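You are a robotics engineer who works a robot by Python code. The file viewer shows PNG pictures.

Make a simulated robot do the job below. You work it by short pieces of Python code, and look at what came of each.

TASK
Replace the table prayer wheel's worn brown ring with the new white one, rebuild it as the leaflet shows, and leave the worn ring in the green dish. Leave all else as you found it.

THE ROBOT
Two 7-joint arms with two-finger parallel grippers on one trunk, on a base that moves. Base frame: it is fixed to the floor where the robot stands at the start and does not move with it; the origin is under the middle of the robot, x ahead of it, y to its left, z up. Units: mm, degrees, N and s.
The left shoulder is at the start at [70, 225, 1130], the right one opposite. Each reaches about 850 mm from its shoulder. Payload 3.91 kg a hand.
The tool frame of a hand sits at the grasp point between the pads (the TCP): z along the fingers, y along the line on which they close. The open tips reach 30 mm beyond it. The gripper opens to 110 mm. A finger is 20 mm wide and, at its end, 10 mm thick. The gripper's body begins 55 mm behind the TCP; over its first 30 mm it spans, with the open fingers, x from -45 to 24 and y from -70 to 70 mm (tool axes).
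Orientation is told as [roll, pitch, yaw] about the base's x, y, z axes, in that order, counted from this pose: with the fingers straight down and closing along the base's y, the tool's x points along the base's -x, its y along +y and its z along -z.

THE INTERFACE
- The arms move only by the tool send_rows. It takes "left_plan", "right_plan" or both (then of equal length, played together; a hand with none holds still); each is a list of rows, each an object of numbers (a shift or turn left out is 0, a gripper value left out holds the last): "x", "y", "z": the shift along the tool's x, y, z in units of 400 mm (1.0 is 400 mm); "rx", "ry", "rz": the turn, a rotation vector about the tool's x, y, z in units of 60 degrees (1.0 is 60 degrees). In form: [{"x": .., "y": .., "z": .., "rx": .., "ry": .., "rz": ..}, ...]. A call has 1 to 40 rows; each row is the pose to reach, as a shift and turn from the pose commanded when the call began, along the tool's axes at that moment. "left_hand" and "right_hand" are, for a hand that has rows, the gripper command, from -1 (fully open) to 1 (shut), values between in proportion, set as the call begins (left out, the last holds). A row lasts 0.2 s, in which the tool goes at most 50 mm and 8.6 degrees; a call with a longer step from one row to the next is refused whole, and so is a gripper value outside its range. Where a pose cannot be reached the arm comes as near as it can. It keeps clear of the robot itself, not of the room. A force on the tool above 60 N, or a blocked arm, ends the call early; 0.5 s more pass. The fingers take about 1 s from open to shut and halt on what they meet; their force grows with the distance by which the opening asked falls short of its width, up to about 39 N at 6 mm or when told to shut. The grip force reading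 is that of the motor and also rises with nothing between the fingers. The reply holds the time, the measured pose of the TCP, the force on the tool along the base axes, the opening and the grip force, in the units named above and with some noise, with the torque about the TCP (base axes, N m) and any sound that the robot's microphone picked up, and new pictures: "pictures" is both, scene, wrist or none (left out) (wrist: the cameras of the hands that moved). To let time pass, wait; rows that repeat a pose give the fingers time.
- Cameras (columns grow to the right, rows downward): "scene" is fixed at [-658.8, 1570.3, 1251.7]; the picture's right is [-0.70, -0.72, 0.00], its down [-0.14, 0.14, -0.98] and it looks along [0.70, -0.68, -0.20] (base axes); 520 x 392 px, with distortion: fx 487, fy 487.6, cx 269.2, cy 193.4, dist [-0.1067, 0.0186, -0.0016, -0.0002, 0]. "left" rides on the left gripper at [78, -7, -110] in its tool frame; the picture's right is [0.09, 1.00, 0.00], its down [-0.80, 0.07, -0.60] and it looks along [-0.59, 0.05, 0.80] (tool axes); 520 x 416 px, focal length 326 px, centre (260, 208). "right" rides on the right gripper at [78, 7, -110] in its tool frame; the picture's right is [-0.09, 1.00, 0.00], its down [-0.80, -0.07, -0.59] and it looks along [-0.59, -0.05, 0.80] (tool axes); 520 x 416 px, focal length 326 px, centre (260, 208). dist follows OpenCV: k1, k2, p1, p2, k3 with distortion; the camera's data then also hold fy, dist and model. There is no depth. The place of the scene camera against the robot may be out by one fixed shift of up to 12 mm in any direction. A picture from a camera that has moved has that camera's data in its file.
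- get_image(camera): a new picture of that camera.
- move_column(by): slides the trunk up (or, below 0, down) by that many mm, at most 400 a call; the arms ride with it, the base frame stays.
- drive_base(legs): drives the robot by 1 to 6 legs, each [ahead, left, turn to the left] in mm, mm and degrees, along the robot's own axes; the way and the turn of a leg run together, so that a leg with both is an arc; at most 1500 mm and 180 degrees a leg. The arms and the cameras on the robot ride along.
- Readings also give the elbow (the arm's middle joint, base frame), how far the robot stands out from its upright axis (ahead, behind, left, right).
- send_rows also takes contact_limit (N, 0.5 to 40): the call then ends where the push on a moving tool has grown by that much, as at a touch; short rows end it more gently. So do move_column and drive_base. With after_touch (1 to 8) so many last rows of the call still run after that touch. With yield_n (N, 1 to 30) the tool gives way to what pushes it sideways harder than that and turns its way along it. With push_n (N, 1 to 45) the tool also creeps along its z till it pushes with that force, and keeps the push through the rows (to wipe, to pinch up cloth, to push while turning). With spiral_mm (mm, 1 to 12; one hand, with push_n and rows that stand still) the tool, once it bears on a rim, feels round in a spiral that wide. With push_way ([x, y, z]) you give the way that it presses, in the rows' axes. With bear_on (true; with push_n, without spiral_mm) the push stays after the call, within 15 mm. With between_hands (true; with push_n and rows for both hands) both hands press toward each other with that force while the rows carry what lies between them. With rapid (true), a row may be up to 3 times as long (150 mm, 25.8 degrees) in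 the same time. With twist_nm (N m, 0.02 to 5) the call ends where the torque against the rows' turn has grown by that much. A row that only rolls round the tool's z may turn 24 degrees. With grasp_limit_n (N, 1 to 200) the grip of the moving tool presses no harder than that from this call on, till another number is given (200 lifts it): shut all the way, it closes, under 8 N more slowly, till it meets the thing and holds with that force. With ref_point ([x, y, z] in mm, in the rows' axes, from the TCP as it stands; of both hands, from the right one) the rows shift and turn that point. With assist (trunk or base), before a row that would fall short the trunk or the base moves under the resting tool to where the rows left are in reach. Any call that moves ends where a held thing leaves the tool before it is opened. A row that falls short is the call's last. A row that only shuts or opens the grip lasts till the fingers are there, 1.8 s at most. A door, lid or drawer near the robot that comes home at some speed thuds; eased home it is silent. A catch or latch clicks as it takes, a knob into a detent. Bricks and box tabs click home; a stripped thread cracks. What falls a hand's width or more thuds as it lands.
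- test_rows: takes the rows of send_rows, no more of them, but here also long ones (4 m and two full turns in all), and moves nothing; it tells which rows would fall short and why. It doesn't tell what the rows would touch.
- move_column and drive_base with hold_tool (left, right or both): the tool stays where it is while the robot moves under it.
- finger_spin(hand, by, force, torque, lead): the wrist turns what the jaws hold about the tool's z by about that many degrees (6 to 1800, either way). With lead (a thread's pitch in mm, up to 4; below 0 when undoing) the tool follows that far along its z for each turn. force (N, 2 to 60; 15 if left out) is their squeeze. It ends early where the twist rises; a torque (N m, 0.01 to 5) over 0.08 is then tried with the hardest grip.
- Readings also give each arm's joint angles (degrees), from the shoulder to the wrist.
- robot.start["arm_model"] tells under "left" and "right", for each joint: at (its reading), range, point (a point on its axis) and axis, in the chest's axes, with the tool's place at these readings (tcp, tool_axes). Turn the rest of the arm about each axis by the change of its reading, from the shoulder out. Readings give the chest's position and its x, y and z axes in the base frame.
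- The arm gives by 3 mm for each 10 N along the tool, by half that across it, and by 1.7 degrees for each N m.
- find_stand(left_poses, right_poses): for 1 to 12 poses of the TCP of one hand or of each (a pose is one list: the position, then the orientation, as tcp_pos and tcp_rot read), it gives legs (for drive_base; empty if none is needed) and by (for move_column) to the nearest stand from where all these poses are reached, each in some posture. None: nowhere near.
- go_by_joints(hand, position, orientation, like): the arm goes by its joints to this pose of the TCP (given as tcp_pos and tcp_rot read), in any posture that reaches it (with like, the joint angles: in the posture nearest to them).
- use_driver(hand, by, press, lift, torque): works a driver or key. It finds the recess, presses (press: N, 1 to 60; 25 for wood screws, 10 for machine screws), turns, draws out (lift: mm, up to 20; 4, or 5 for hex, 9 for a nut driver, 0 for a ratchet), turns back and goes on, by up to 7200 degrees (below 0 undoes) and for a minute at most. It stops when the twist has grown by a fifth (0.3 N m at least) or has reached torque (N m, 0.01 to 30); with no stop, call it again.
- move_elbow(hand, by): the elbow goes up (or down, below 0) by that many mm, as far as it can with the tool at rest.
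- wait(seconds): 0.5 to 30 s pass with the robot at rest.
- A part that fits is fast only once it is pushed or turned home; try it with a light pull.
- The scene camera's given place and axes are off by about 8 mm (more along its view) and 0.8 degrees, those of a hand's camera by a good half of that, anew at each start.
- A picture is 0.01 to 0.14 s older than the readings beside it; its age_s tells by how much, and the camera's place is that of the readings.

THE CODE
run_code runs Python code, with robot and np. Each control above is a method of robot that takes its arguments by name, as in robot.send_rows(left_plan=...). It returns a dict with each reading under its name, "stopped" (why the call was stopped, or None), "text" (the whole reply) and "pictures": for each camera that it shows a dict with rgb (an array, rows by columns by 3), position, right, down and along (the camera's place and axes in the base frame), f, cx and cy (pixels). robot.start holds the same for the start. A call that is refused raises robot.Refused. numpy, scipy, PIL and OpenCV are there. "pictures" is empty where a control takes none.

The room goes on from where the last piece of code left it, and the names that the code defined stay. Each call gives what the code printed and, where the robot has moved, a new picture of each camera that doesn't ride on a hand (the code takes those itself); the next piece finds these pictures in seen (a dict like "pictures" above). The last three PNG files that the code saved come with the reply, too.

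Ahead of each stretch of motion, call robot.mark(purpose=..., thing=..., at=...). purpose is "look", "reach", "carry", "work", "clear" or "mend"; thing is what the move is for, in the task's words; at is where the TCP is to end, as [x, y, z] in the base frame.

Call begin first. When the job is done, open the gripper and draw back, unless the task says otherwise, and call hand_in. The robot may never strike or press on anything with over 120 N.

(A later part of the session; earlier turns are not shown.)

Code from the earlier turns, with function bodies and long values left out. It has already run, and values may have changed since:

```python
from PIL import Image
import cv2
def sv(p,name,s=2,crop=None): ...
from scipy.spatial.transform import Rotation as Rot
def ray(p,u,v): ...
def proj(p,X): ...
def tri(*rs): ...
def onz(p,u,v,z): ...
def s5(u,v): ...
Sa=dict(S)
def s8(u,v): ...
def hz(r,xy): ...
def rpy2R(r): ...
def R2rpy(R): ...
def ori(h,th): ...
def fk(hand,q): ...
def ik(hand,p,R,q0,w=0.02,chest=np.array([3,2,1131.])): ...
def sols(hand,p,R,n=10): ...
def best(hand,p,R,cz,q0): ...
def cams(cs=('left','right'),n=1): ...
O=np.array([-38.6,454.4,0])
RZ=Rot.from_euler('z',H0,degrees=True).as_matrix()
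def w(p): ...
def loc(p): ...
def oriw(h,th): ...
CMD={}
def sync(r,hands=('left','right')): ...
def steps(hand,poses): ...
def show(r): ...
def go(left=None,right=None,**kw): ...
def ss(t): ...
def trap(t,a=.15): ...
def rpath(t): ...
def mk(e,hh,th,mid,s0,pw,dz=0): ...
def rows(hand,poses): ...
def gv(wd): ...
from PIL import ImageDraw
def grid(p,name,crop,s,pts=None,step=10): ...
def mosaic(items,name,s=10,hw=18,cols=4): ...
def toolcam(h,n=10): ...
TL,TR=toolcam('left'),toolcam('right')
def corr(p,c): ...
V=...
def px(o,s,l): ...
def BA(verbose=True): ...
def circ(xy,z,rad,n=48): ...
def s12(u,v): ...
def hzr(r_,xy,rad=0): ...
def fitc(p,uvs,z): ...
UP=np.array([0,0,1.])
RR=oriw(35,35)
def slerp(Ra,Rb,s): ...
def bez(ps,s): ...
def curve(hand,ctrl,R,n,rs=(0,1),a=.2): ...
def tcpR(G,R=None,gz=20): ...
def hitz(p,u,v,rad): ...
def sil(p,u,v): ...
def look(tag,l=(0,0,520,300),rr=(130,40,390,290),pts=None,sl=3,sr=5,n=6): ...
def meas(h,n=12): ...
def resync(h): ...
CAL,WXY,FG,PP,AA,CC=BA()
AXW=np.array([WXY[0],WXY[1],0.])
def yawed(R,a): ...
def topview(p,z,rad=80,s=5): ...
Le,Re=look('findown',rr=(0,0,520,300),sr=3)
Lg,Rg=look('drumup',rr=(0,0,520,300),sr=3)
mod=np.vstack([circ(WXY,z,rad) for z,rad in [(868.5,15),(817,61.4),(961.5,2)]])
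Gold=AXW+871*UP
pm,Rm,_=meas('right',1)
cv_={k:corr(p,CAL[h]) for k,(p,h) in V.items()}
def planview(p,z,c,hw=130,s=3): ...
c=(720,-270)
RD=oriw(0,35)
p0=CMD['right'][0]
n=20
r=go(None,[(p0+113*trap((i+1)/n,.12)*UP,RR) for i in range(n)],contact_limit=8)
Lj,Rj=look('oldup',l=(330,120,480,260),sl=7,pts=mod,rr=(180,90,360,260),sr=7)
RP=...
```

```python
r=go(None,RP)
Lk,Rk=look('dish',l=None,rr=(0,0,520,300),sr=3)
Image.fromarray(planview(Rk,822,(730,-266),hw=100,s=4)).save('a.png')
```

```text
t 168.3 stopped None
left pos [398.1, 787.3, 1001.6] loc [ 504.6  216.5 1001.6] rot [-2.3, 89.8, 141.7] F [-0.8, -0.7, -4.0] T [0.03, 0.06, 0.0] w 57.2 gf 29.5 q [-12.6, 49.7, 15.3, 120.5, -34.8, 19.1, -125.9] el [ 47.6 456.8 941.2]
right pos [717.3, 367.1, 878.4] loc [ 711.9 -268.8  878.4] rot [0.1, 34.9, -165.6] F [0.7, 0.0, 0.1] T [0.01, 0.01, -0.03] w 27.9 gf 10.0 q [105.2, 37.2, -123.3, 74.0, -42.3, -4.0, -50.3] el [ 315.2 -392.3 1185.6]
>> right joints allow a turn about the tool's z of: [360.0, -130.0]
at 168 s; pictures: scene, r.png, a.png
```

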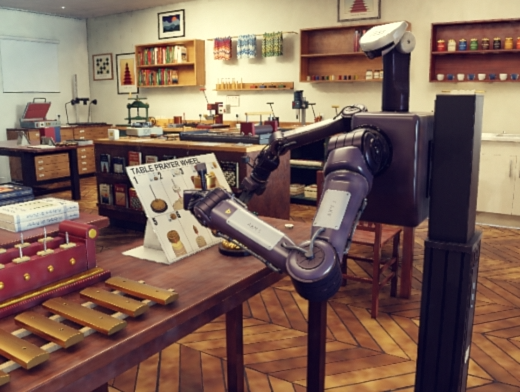

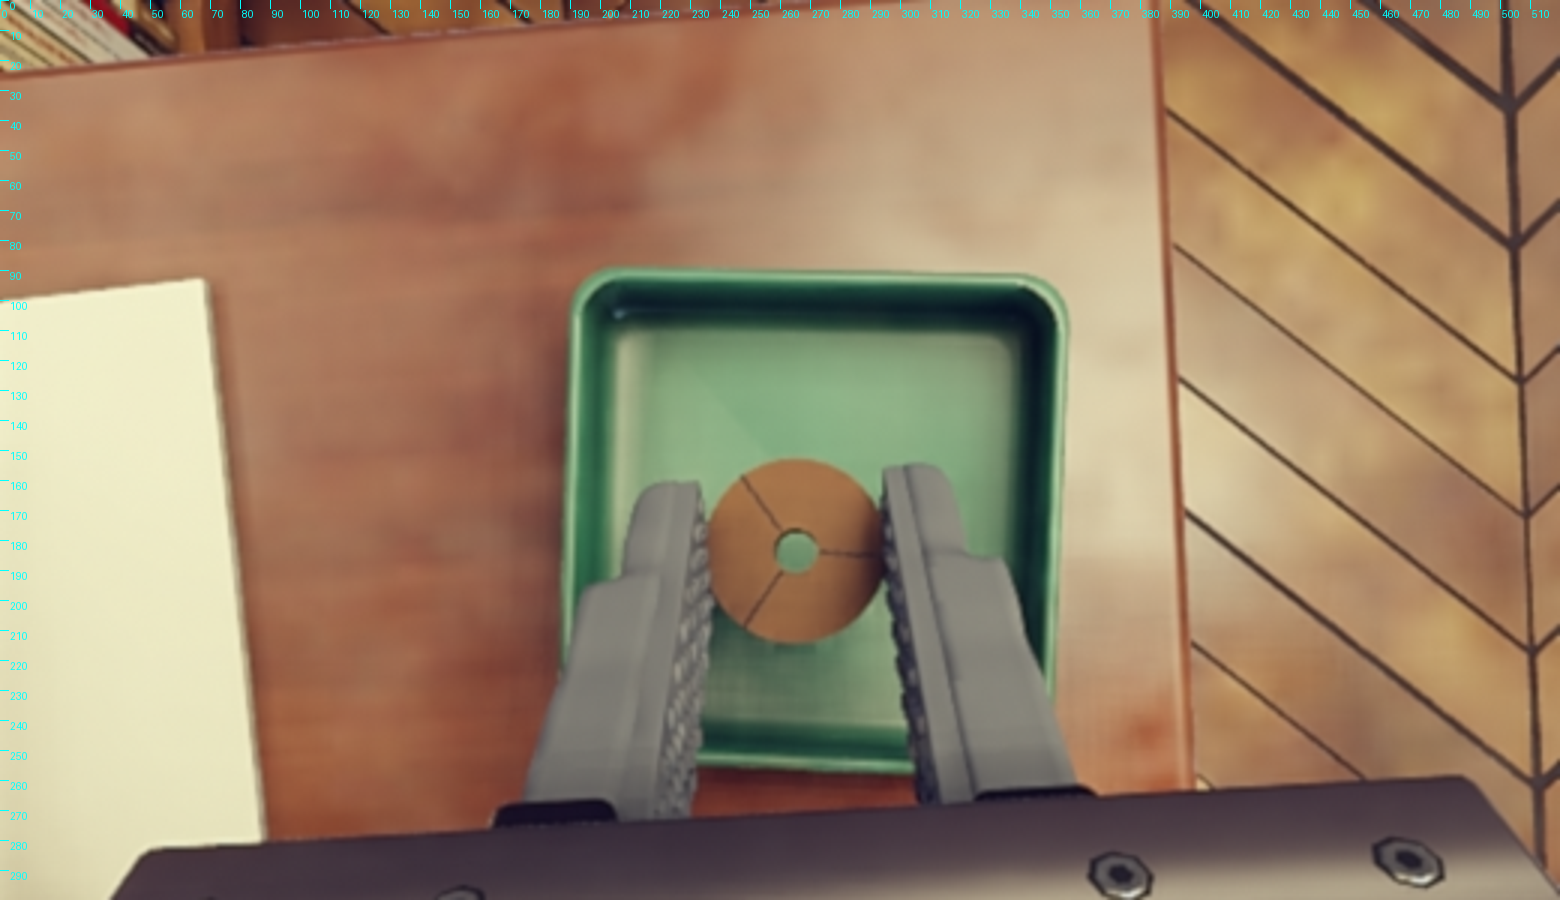

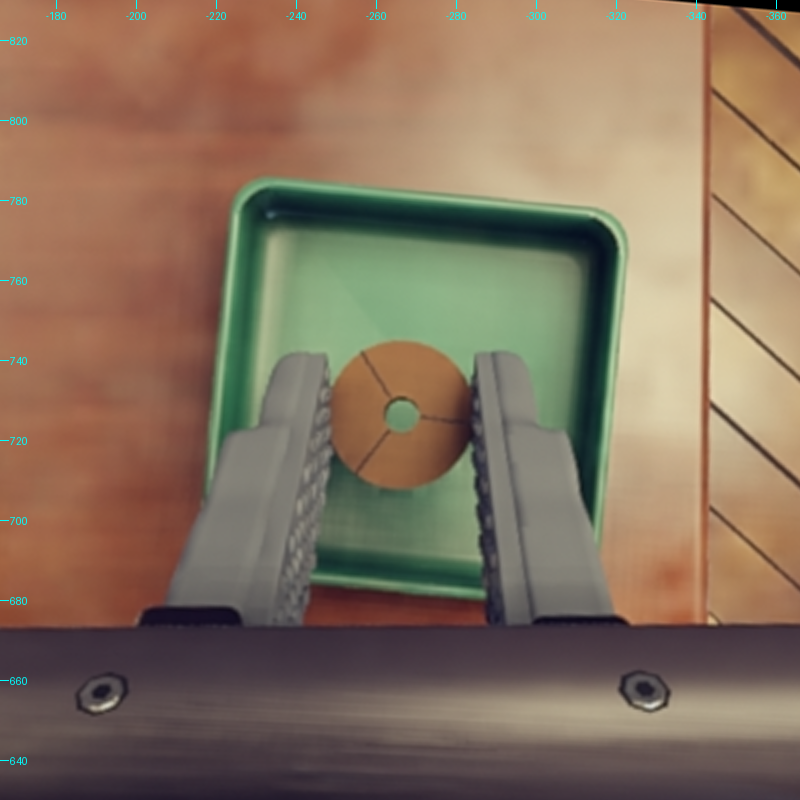

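```python
DG=lambda z: tcpR(w([736,-267.5,z]),RD)
r=go(None,curve('right',[DG(824)],RD,4,a=.35))
r=go(None,[(DG(z),RD) for z in(821,819,817,815,813,811)],contact_limit=3)
robot.mark(purpose='clear',thing='worn brown ring',at=DG(817).round(0).tolist())
r=go(None,[CMD['right']]*2,right_hand=gv(44))
Ll,Rl=look('dish2',l=None,rr=(130,40,390,290),sr=4)
print(loc(PP['ring']),PP['ring'], tri(ray(Rg,1302/3,532/3),ray(Re,1488/3,759/3),ray(Lj,330+700/7,120+454/7),ray(cv_['R2'],432.8,244.1)))
```

```text
t 169.5 stopped None
left pos [397.9, 787.3, 1001.9] loc [ 504.4  216.5 1001.9] rot [-20.8, 89.9, 123.2] F [0.8, 0.1, -4.1] T [0.05, 0.02, 0.01] w 57.2 gf 29.9 q [-12.4, 49.9, 15.7, 120.8, -35.0, 18.9, -125.2] el [ 51.  453.7 939.2]
right pos [732.8, 370.5, 839.8] loc [ 727.7 -269.3  839.8] rot [0.1, 34.9, -165.6] F [0.5, 0.4, -0.9] T [-0.02, -0.01, -0.01] w 27.9 gf 9.9 q [99.2, 34.5, -121.7, 67.4, -39.5, -3.9, -52.8] el [ 325.1 -379.6 1157.4]
>> right joints allow a turn about the tool's z of: [360.0, -130.0]
t 171.1 stopped stopped in row 5 (right hand): the force on the tool changed by as much as was asked; the commanded pose now lies on the row's line, as far along as the tool got
left pos [398.2, 787.5, 1001.6] loc [ 504.8  216.7 1001.6] rot [-5.1, 89.8, 139.0] F [0.4, -1.0, -4.7] T [0.03, 0.04, -0.01] w 57.2 gf 29.9 q [-12.3, 49.9, 15.6, 120.8, -35.0, 18.9, -125.2] el [ 51.  453.7 939.2]
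right pos [731.4, 371.4, 833.5] loc [ 726.6 -268.1  833.5] rot [0.1, 34.9, -165.6] F [0.0, -1.0, -0.3] T [0.02, 0.01, 0.03] w 27.9 gf 10.7 q [98.4, 34.2, -121.6, 67.0, -38.9, -4.1, -52.9] el [ 329.2 -378.3 1151.5]
>> right joints allow a turn about the tool's z of: [360.0, -130.0]
>> stopped in row 5 (right hand): the force on the tool changed by as much as was asked; the commanded pose now lies on the row's line, as far along as the tool got
t 172.1 stopped None
left pos [398.0, 787.4, 1001.5] loc [ 504.6  216.6 1001.5] rot [-0.3, 89.8, 143.8] F [-0.5, 0.7, -3.8] T [-0.03, 0.01, 0.0] w 57.2 gf 30.5 q [-12.4, 49.9, 15.6, 120.8, -35.0, 18.9, -125.2] el [ 51.  453.7 939.2]
right pos [731.5, 371.0, 834.2] loc [ 726.6 -268.5  834.2] rot [-0.1, 35.1, -165.8] F [-0.4, 0.6, -0.1] T [-0.02, -0.03, 0.0] w 44.0 gf 0.1 q [98.4, 34.6, -121.6, 67.5, -38.5, -4.5, -52.9] el [ 322.3 -381.3 1153.6]
>> right joints allow a turn about the tool's z of: [360.0, -130.0]
[ 505.7 -249.7  809.3] [512.66756207 335.43123003 809.30907774] (array([512.4, 336.2, 810.8]), [0.4, 0.6, 0.4, 0.5])
at 172 s; pictures: scene, r.png
```

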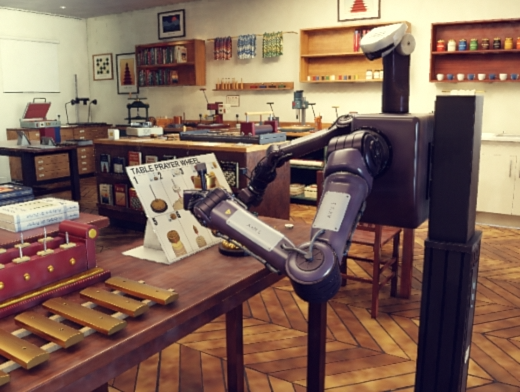

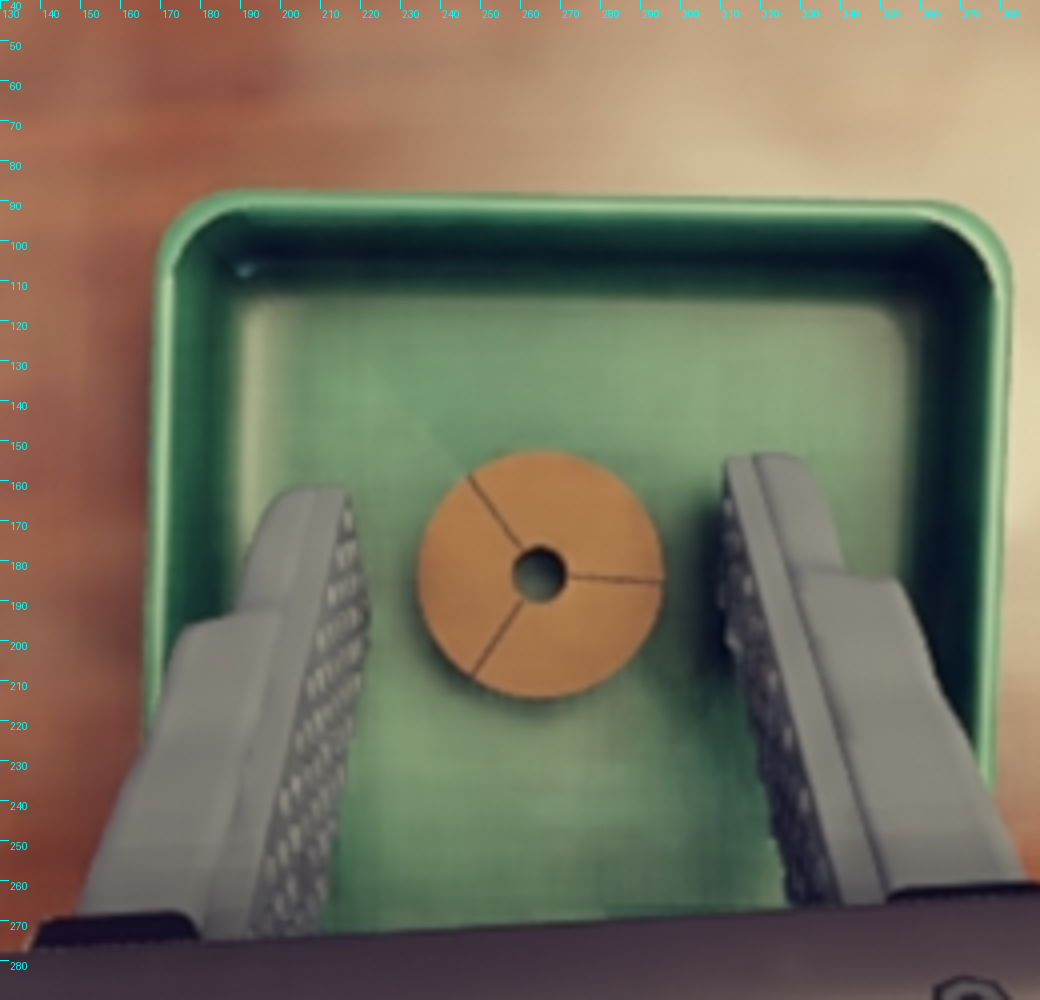

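```python
NR=np.array([512.4,336.2,0])
pm,Rm,_=meas('right',1);CMD['right']=(.6*pm+.4*np.array(r['right_tcp_pos']),RD)
p0=CMD['right'][0]
N=15
RP=curve('right',[p0+75*UP,tcpR(NR+900*UP)+w([40,0,0])-O,tcpR(NR+880*UP),tcpR(NR+830*UP)],RR,N,(0.15,.9),a=.3)
print([loc(q+Q@[-10,0,30]).round(0).tolist() for q,Q in RP])
print(steps('right',RP),robot.test_rows(right_plan=rows('right',RP))['text'])
robot.mark(purpose='reach',thing='new white ring',at=tcpR(NR+815*UP).round(0).tolist())
r=go(None,RP,right_hand=gv(46))
Lm,Rm_=look('newhov',l=None,rr=(180,110,360,260),sr=7,pts=np.vstack([circ(NR,810.8,14.8),circ(NR,810.8,3.5,16)]))
pm,Rm,_=meas('right',1);print('meas-cmd',(pm-CMD['right'][0]).round(2),Rot.from_matrix(Rm@CMD['right'][1].T).as_rotvec(degrees=True).round(2),'read-cmd',(np.array(r['right_tcp_pos'])-CMD['right'][0]).round(2))
```

```text
[[735.0, -268.0, 807.0], [733.0, -268.0, 816.0], [726.0, -268.0, 829.0], [710.0, -267.0, 843.0], [686.0, -265.0, 854.0], [660.0, -262.0, 862.0], [633.0, -260.0, 867.0], [606.0, -257.0, 870.0], [578.0, -255.0, 869.0], [551.0, -253.0, 865.0], [526.0, -251.0, 856.0], [510.0, -250.0, 842.0], [505.0, -250.0, 828.0], [504.0, -250.0, 819.0], [504.0, -250.0, 816.0]]
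(np.float64(27.26008813947788), np.float64(6.601203773690531)) every row is in reach
t 175.5 stopped None
left pos [398.1, 786.8, 1001.8] loc [ 504.5  216.  1001.8] rot [-15.0, 89.9, 129.0] F [0.2, 0.2, -5.1] T [0.01, 0.05, 0.0] w 57.2 gf 29.7 q [-12.2, 49.9, 15.3, 120.5, -35.0, 19.0, -125.4] el [ 52.  460.  939.3]
right pos [504.6, 326.0, 844.4] loc [ 495.6 -256.9  844.4] rot [0.1, 35.1, -130.8] F [-0.2, -0.4, -0.6] T [-0.01, -0.01, 0.01] w 46.1 gf 0.1 q [108.0, 77.4, -123.6, 118.7, -38.6, -6.2, -88.9] el [ 149.7 -513.7 1144.6]
>> right joints allow a turn about the tool's z of: [260.0, -80.0]
meas-cmd [-2.29 -0.85 -0.04] [ 0.05 -0.13  0.05] read-cmd [-0.29 -1.53 -1.98]
at 176 s; pictures: scene, r.png
```

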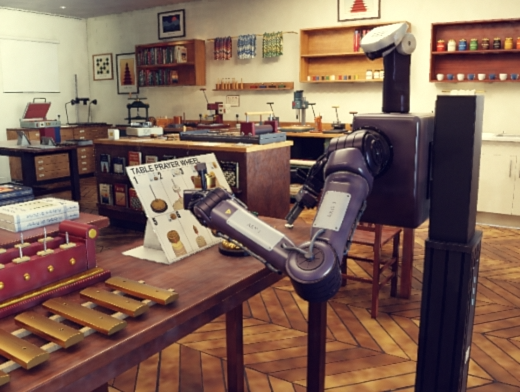

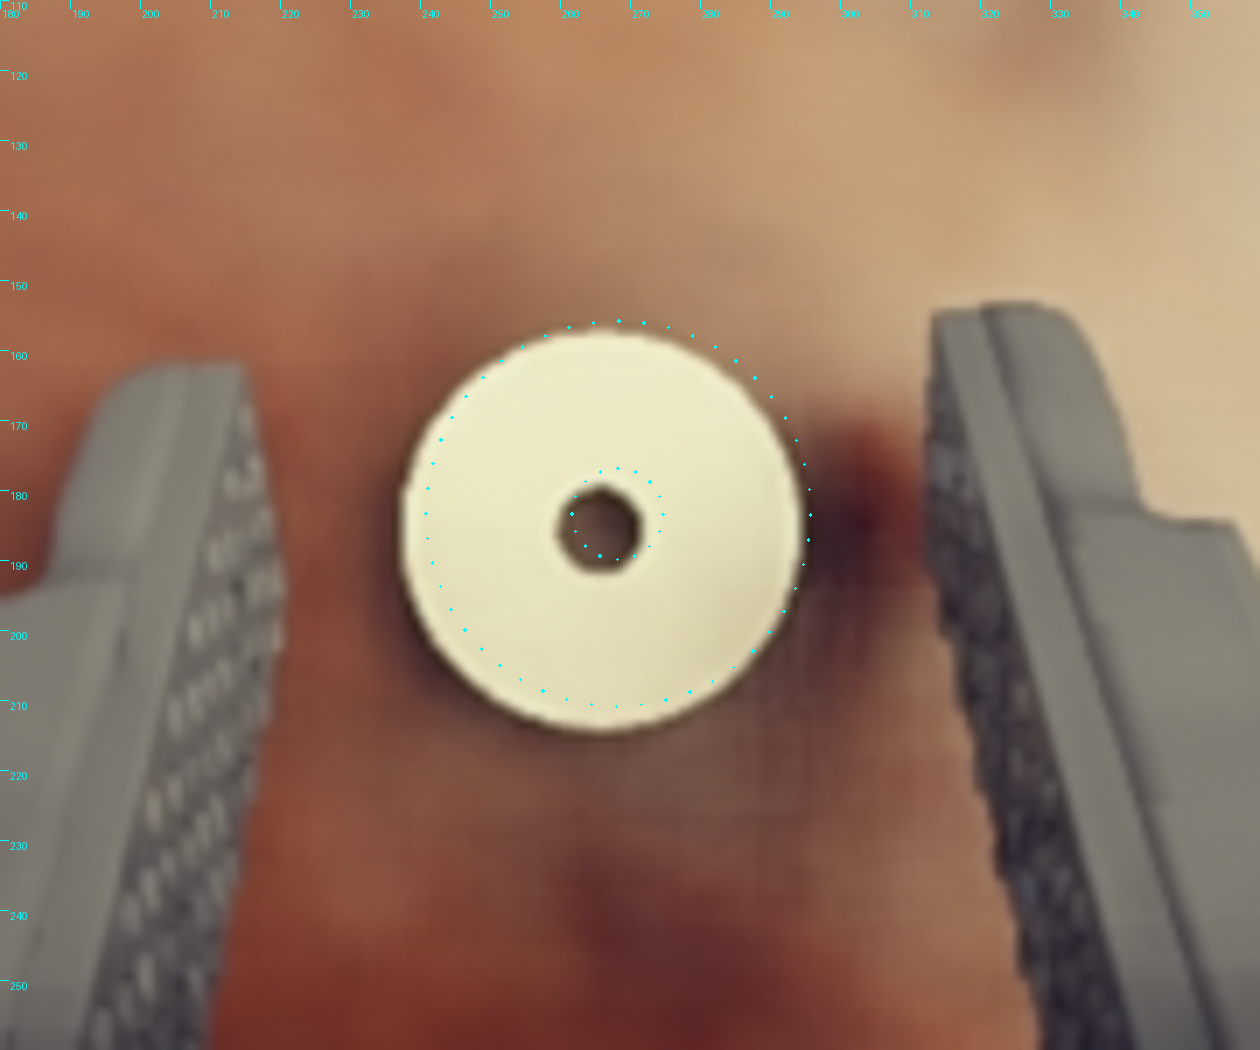

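```python
def fitcircle(P2):
    P2=np.array(P2);A=np.c_[2*P2,np.ones(len(P2))];s=np.linalg.lstsq(A,(P2**2).sum(1),rcond=None)[0];rad=np.sqrt(s[2]+s[0]**2+s[1]**2)
    return s[:2],rad,np.std(np.linalg.norm(P2-s[:2],axis=1)-rad)
def white_edges(p,u,v,thr=None,rmin=12,rmax=45,angs=None,inner=False):
    from scipy.ndimage import map_coordinates
    g=p['rgb'][...,1];out=[]
    for a in (np.arange(0,360,10) if angs is None else angs):
        rs=np.arange(rmin,rmax,.05);us=u+rs*np.cos(np.radians(a));vs=v+rs*np.sin(np.radians(a))
        pr=map_coordinates(g,[vs-.5,us-.5],order=1);d=pr[20:]-pr[:-20]
        k=(np.argmax(d) if inner else np.argmin(d))+10;out.append((us[k],vs[k]))
    return out
for nm,p,u,v,a,b in [('Rg',Rg,434,177,10,26),('Rm',Rm_,266,185.5,15,33),('R2',cv_['R2'],432.8,244,8,18)]:
    E=white_edges(p,u,v,rmin=a,rmax=b)
    for z in(810.8,813):
        c,rad,sd=fitcircle([onz(p,*e,z)[:2] for e in E]);print(nm,z,c.round(2),round(2*rad,2),round(sd,2))
TRc=corr(TR,CAL['right'])
def held(uvs,dz,R=None):
    # points on the level plane dz above grip point G, in base axes relative to G
    R=RR if R is None else R;out=[]
    for u,v in uvs:
        o,d=ray(TRc,u,v);o=R@(o-[0,0,20]);d=R@d;out.append((o+d*(dz-o[2])/d[2])[:2])
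    return out
E=white_edges(Rm_,266,185.5,rmin=15,rmax=33)
for dz in(-16,-18,-20): print(dz,fitcircle(held(E,dz)))
print('worn at grip',fitcircle(held([(265,157),(265,217.3),(244,209),(286,209),(286,165.5)],-2.5)))
print('side',[round(np.linalg.norm(onz(Re,1378/3,735/3,z)[:2]-NR[:2]),1) for z in(798,800,802)])
```

```text
Rg 810.8 [512.46 336.28] 30.71 0.18
Rg 813 [512.45 338.15] 30.42 0.19
Rm 810.8 [510.57 336.27] 30.56 0.14
Rm 813 [510.55 336.15] 30.21 0.13
R2 810.8 [511.45 335.71] 31.16 0.79
R2 813 [511.03 336.67] 31.0 0.79
-16 (array([0.36138561, 0.70037231]), np.float64(15.012338402423419), np.float64(0.12716687894705372))
-18 (array([0.37704786, 0.81090716]), np.float64(15.18600902127538), np.float64(0.12863801222237545))
-20 (array([0.3927101 , 0.92144201]), np.float64(15.359679640127338), np.float64(0.1301091454976982))
worn at grip (array([-0.55936441, -0.28783194]), np.float64(14.727760858117986), np.float64(0.03667514552947826))
side [np.float64(13.6), np.float64(14.5), np.float64(15.9)]
at 176 s; pictures: none, as the robot has not moved
```

```python
p0=CMD['right'][0];d=np.array([.5,.6,0])
r=go(None,[(p0+d*min(1,z/8)-z*UP,RR) for z in(4,8,11.5,13.8)],contact_limit=3)
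r=go(None,[CMD['right']]*3,right_hand=1,grasp_limit_n=20)
pm,Rm,_=meas('right',1);print('meas-cmd',(pm-CMD['right'][0]).round(2),'read-cmd',(np.array(r['right_tcp_pos'])-CMD['right'][0]).round(2))
Ln,Rn=look('newgrip',l=None,rr=(180,110,360,260),sr=7)
print(fitcircle(held(white_edges(Rn,265,186,rmin=15,rmax=35,angs=list(range(30,151,10))+list(range(210,331,10))),-4)))
```

```text
t 176.7 stopped None
left pos [398.1, 786.8, 1001.7] loc [ 504.5  216.  1001.7] rot [-10.8, 89.9, 133.3] F [0.0, 0.2, -5.1] T [0.02, 0.06, 0.03] w 57.2 gf 30.1 q [-12.2, 49.9, 15.3, 120.5, -35.0, 19.0, -125.4] el [ 50.  458.4 938.5]
right pos [504.8, 327.1, 832.3] loc [ 496.  -255.8  832.3] rot [0.1, 35.1, -130.8] F [0.7, -0.9, -0.7] T [-0.02, -0.01, -0.01] w 46.1 gf 0.0 q [106.0, 76.4, -124.2, 117.6, -36.3, -6.8, -89.7] el [ 157.3 -514.  1139.9]
>> right joints allow a turn about the tool's z of: [260.0, -80.0]
t 178.6 stopped None
left pos [398.1, 786.8, 1001.7] loc [ 504.5  216.  1001.7] rot [-11.1, 89.9, 133.0] F [0.3, -0.6, -3.1] T [0.03, 0.05, -0.01] w 57.2 gf 29.5 q [-12.2, 49.9, 15.3, 120.5, -35.0, 19.0, -125.4] el [ 50.  458.4 938.5]
right pos [504.3, 327.6, 832.4] loc [ 495.7 -255.2  832.4] rot [-0.1, 35.0, -130.9] F [-0.6, 0.9, 0.9] T [-0.04, -0.01, -0.02] w 28.0 gf 17.6 q [106.0, 76.2, -124.1, 117.6, -36.6, -6.7, -89.4] el [ 156.  -512.1 1142.7]
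>> right joints allow a turn about the tool's z of: [260.0, -80.0]
meas-cmd [-0.14  0.76  0.08] read-cmd [-1.09 -0.53 -0.18]
(array([-0.31667022, -0.47273782]), np.float64(15.053875702482062), np.float64(0.10842824869716403))
at 179 s; pictures: scene, r.png
```

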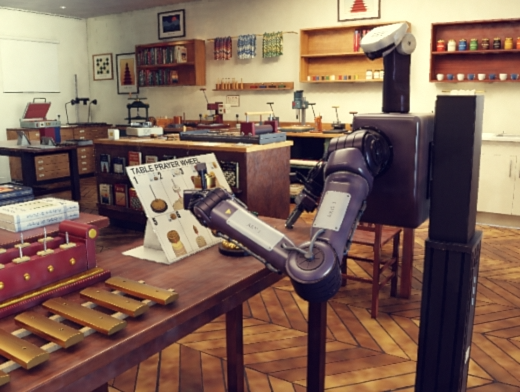

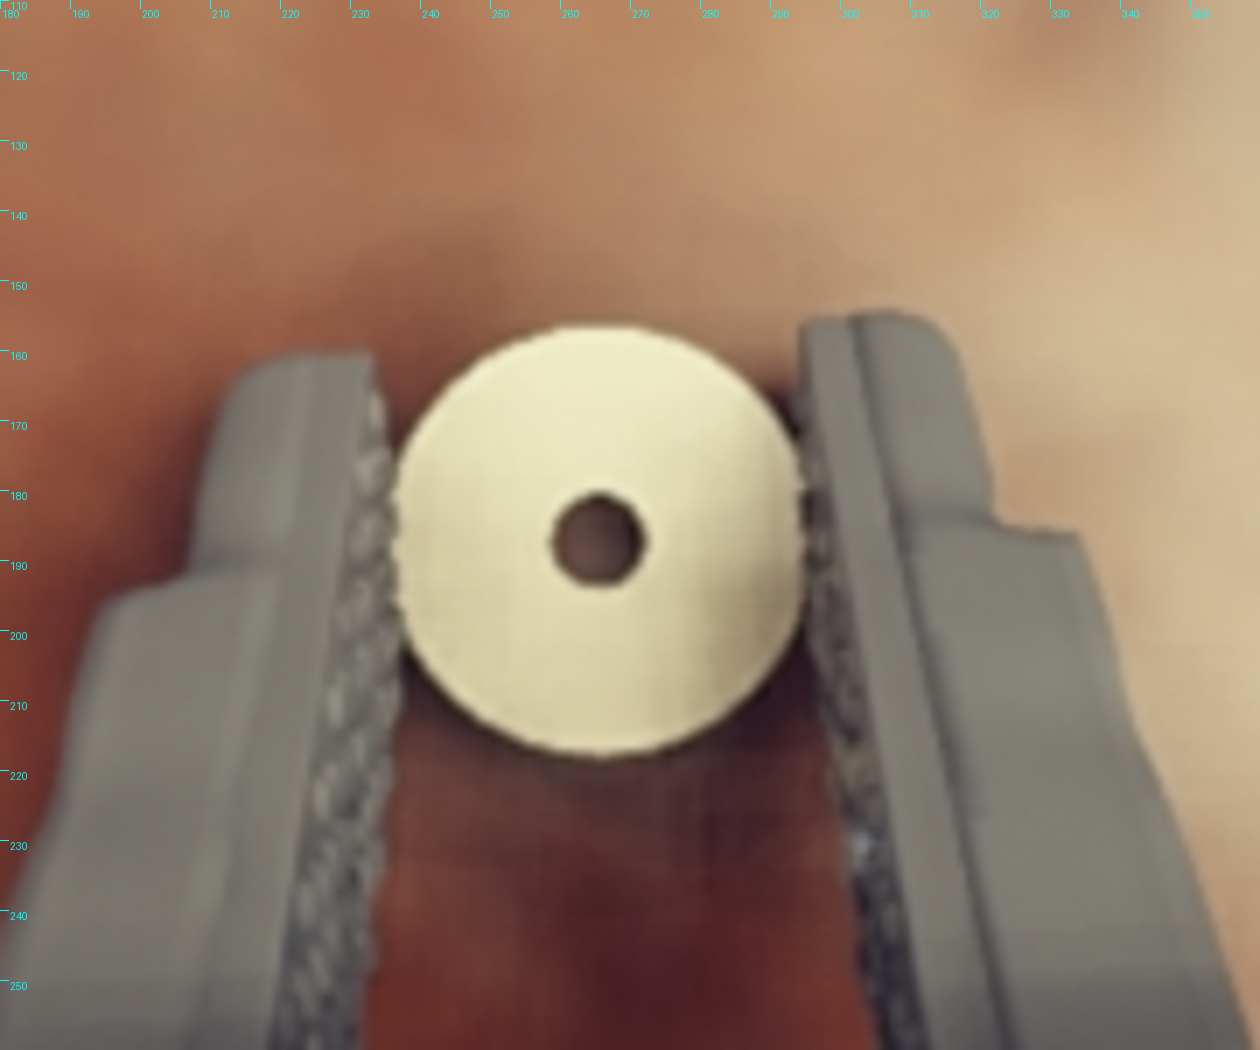

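```python
off=np.array([-.32,-.47,0])
top=tcpR(AXW-off+983*UP)
p0=CMD['right'][0];N=18
RP=curve('right',[p0+130*UP,p0+200*UP+w([0,60,0])-O,top+55*UP+w([0,-50,0])-O,top+35*UP,top],RR,N,a=.3)
print([loc(q+Q@[-10,0,30]).round(0).tolist() for q,Q in RP])
print(steps('right',RP),robot.test_rows(right_plan=rows('right',RP))['text'])
robot.mark(purpose='carry',thing='new white ring',at=tcpR(AXW+873*UP).round(0).tolist())
r=go(None,RP)
Lo,Ro=look('newtop',l=(330,120,480,260),sl=7,rr=(225,150,305,225),sr=14,n=10)
pm,Rm,_=meas('right',1);print('meas-cmd',(pm-CMD['right'][0]).round(2),'read-cmd',(np.array(r['right_tcp_pos'])-CMD['right'][0]).round(2))
print(fitcircle(held(white_edges(Ro,265,186,rmin=15,rmax=35,angs=list(range(30,151,10))+list(range(210,331,10))),-4)))
```

```text
[[504.0, -250.0, 806.0], [504.0, -250.0, 815.0], [504.0, -248.0, 832.0], [504.0, -245.0, 854.0], [504.0, -236.0, 882.0], [504.0, -219.0, 912.0], [504.0, -196.0, 938.0], [503.0, -167.0, 959.0], [503.0, -136.0, 975.0], [503.0, -103.0, 987.0], [502.0, -68.0, 996.0], [502.0, -34.0, 1001.0], [501.0, 1.0, 1002.0], [501.0, 30.0, 999.0], [501.0, 52.0, 992.0], [500.0, 64.0, 982.0], [500.0, 67.0, 972.0], [500.0, 67.0, 969.0]]
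(np.float64(35.23076679421292), np.float64(0.0)) every row is in reach
t 182.6 stopped None
left pos [397.9, 787.7, 1001.6] loc [ 504.5  216.9 1001.6] rot [-3.0, 89.9, 141.2] F [-0.5, 0.1, -4.4] T [0.01, 0.03, 0.02] w 57.2 gf 29.9 q [-12.2, 49.9, 15.4, 120.7, -35.0, 18.8, -125.3] el [ 50.  458.4 938.5]
right pos [423.0, 633.6, 998.7] loc [491.3  61.3 998.7] rot [0.0, 35.1, -130.9] F [0.4, 0.5, 0.1] T [-0.03, 0.03, 0.01] w 28.0 gf 18.0 q [117.6, 19.7, -100.8, 109.7, -60.3, -5.7, -32.2] el [ 329.8 -307.6 1257.7]
>> right joints allow a turn about the tool's z of: [210.0, -170.0]
meas-cmd [-1.04 -0.95 -0.25] read-cmd [-1.51 -1.32 -0.68]
(array([-0.19304854, -0.54541314]), np.float64(14.984521123501194), np.float64(1.5194341249405272))
at 183 s; pictures: scene, l.png, r.png
```

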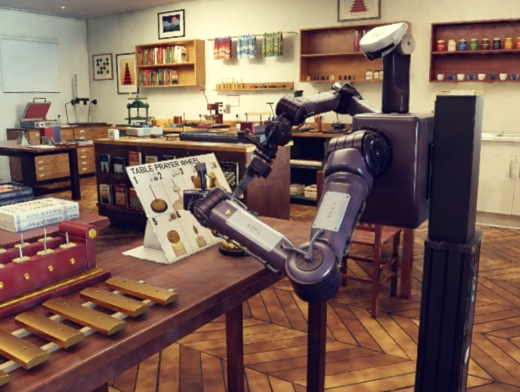

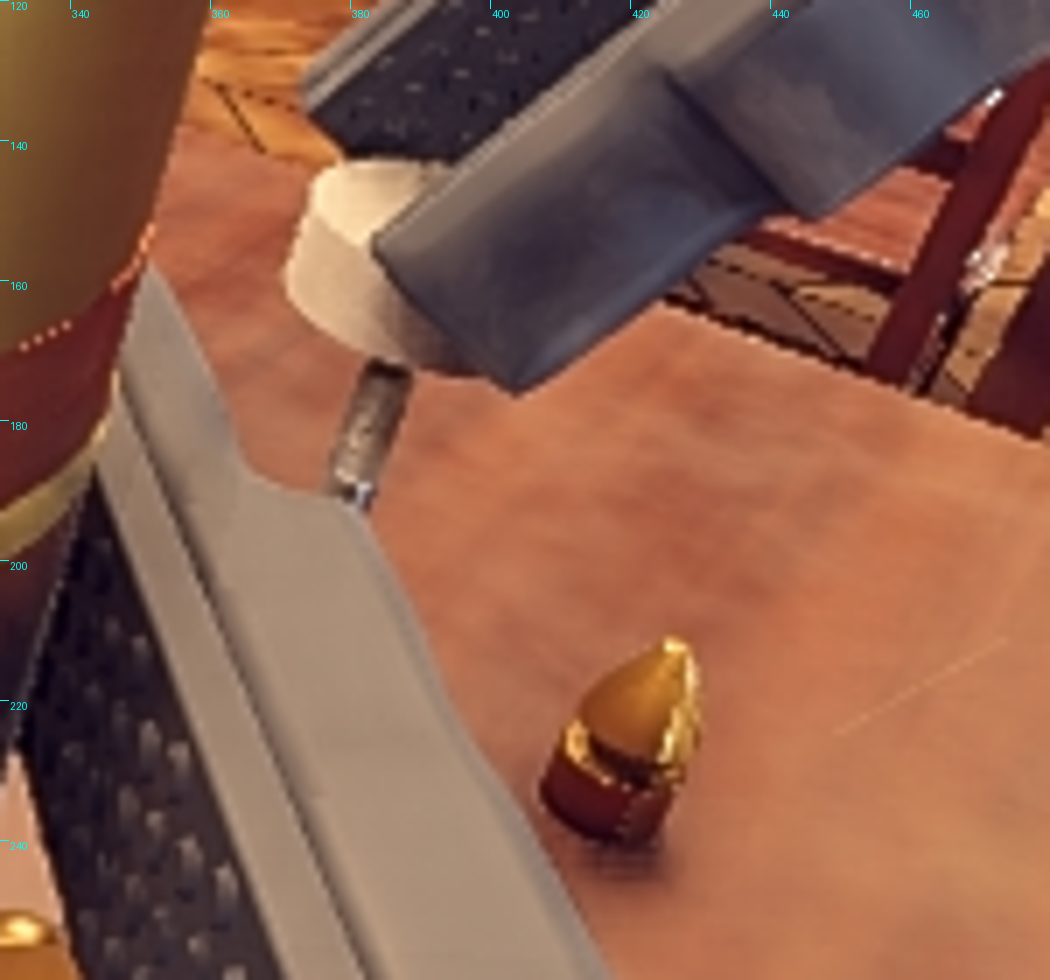

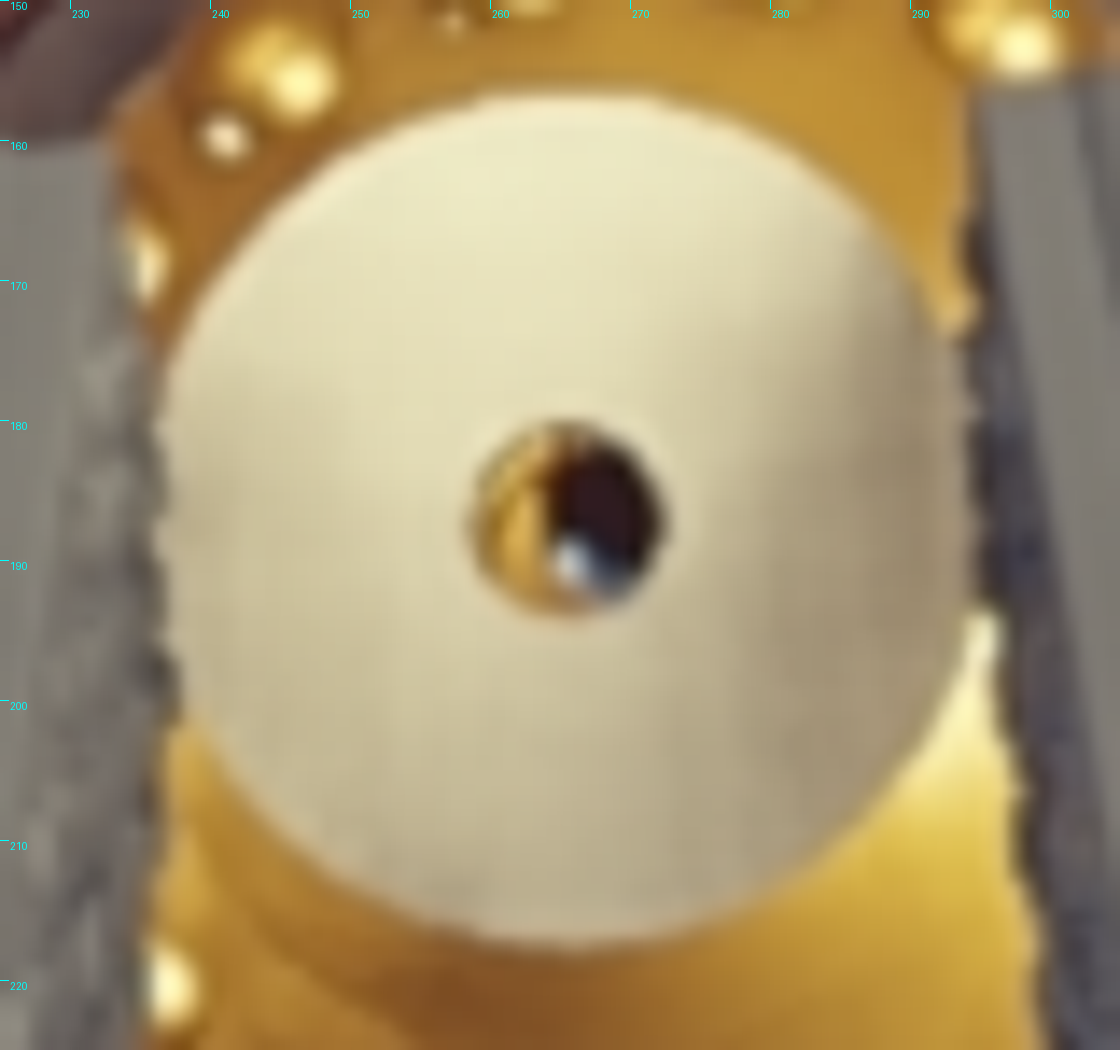

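```python
sp=held([(268.2,185.4)],-21)[0];ho=held([(265.4,187.1)],-4)[0];print(sp,ho,sp-ho)
d=np.r_[sp-ho,0]
p0=CMD['right'][0]
poses=[(p0+d-1.5*UP,RR)]+[(p0+d-z*UP,RR) for z in(4,7,10,13,17,21)]
r=go(None,poses,contact_limit=4)
Lp,Rp=look('newin',l=(330,120,480,260),sl=7,rr=(225,150,305,225),sr=14,n=6)
```

```text
[1.49020557 0.16235866] [-0.31345256 -0.32208964] [1.80365814 0.48444831]
t 184.4 stopped stopped in row 7 (right hand): the force on the tool changed by as much as was asked; the commanded pose now lies on the row's line, as far along as the tool got
left pos [397.8, 787.8, 1001.6] loc [ 504.5  217.  1001.6] rot [-2.6, 89.9, 141.5] F [0.1, -0.2, -4.3] T [0.03, 0.03, 0.04] w 57.2 gf 29.3 q [-12.2, 49.9, 15.4, 120.7, -35.0, 18.8, -125.3] el [ 50.  458.4 938.5]
right pos [425.4, 635.0, 987.3] loc [494.   62.1 987.3] rot [0.1, 35.1, -130.9] F [0.4, 0.0, -0.5] T [0.0, -0.03, 0.04] w 28.0 gf 17.0 q [116.3, 19.6, -101.7, 109.6, -59.4, -7.3, -32.7] el [ 334.5 -306.1 1249.6]
>> right joints allow a turn about the tool's z of: [210.0, -170.0]
>> stopped in row 7 (right hand): the force on the tool changed by as much as was asked; the commanded pose now lies on the row's line, as far along as the tool got
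at 184 s; pictures: scene, l.png, r.png
```

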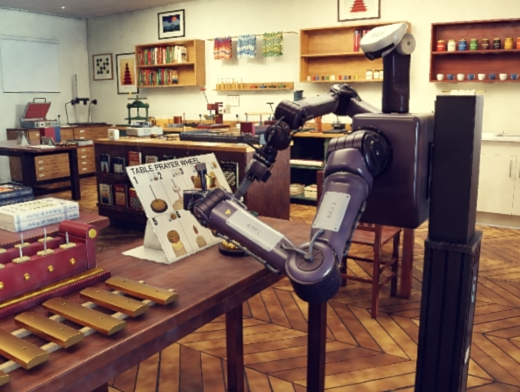

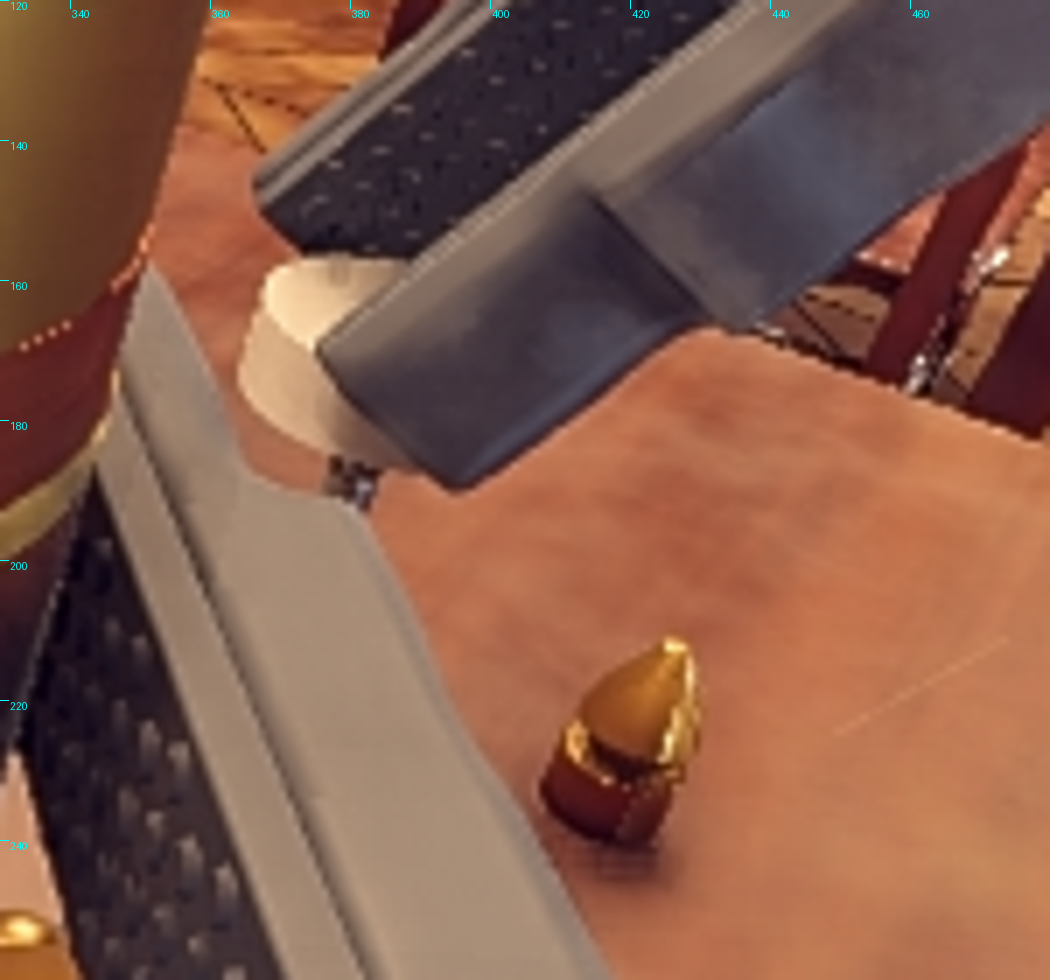

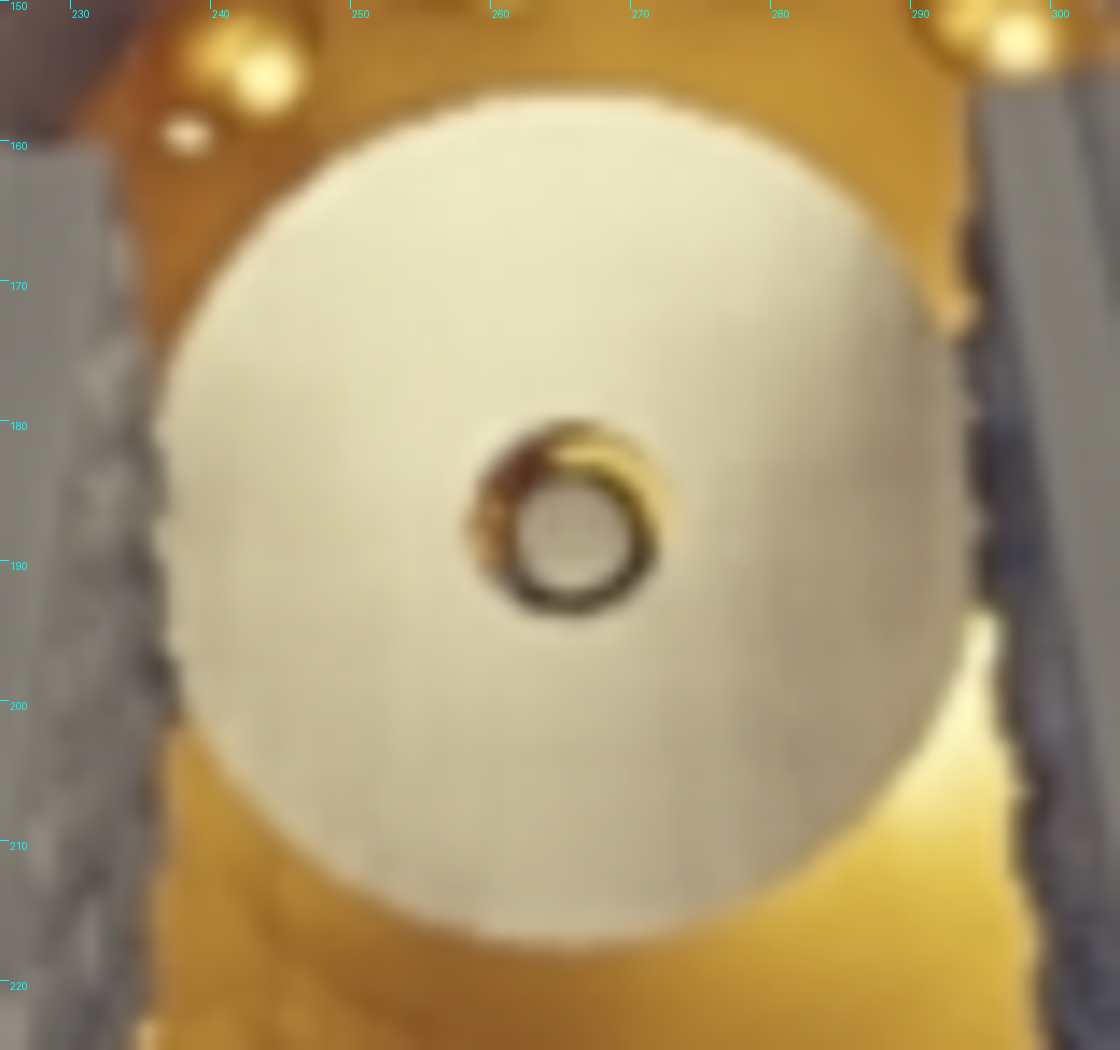

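```python
hd=np.r_[RR[:2,2]/np.linalg.norm(RR[:2,2]),0]
xy=poses[-1][0].copy();xy[2]=0
CMD['right']=(xy+CMD['right'][0][2]*UP+.6*UP,RR)
z0=CMD['right'][0][2];xy2=xy-.6*hd
n=18
zs=[z0-(z0-893)*trap((i+1)/n,.12) for i in range(n)]+[891,889,887.5,886]
r=go(None,[(xy2+z*UP,RR) for z in zs],contact_limit=7)
Lq,Rq=look('newdown',l=None,rr=(180,90,360,260),sr=7,pts=mod)
```

```text
t 189.9 stopped stopped in row 22 (right hand): the force on the tool changed by as much as was asked; the commanded pose now lies on the row's line, as far along as the tool got
left pos [398.8, 788.0, 1001.4] loc [ 505.5  217.  1001.4] rot [9.3, 89.9, 153.5] F [-0.3, -0.1, -3.4] T [0.0, 0.02, -0.02] w 57.2 gf 30.1 q [-12.2, 49.9, 15.4, 120.7, -35.0, 18.8, -125.3] el [ 50.  458.4 938.5]
right pos [424.7, 635.1, 890.0] loc [493.4  62.4 890. ] rot [0.0, 35.3, -130.9] F [-0.2, 0.7, 1.0] T [0.06, -0.01, -0.02] w 28.0 gf 19.6 q [105.8, 18.1, -109.2, 108.9, -51.1, -19.4, -37.1] el [ 354.3 -300.6 1199.9]
>> right joints allow a turn about the tool's z of: [230.0, -160.0]
>> stopped in row 22 (right hand): the force on the tool changed by as much as was asked; the commanded pose now lies on the row's line, as far along as the tool got
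at 190 s; pictures: scene, r.png
```

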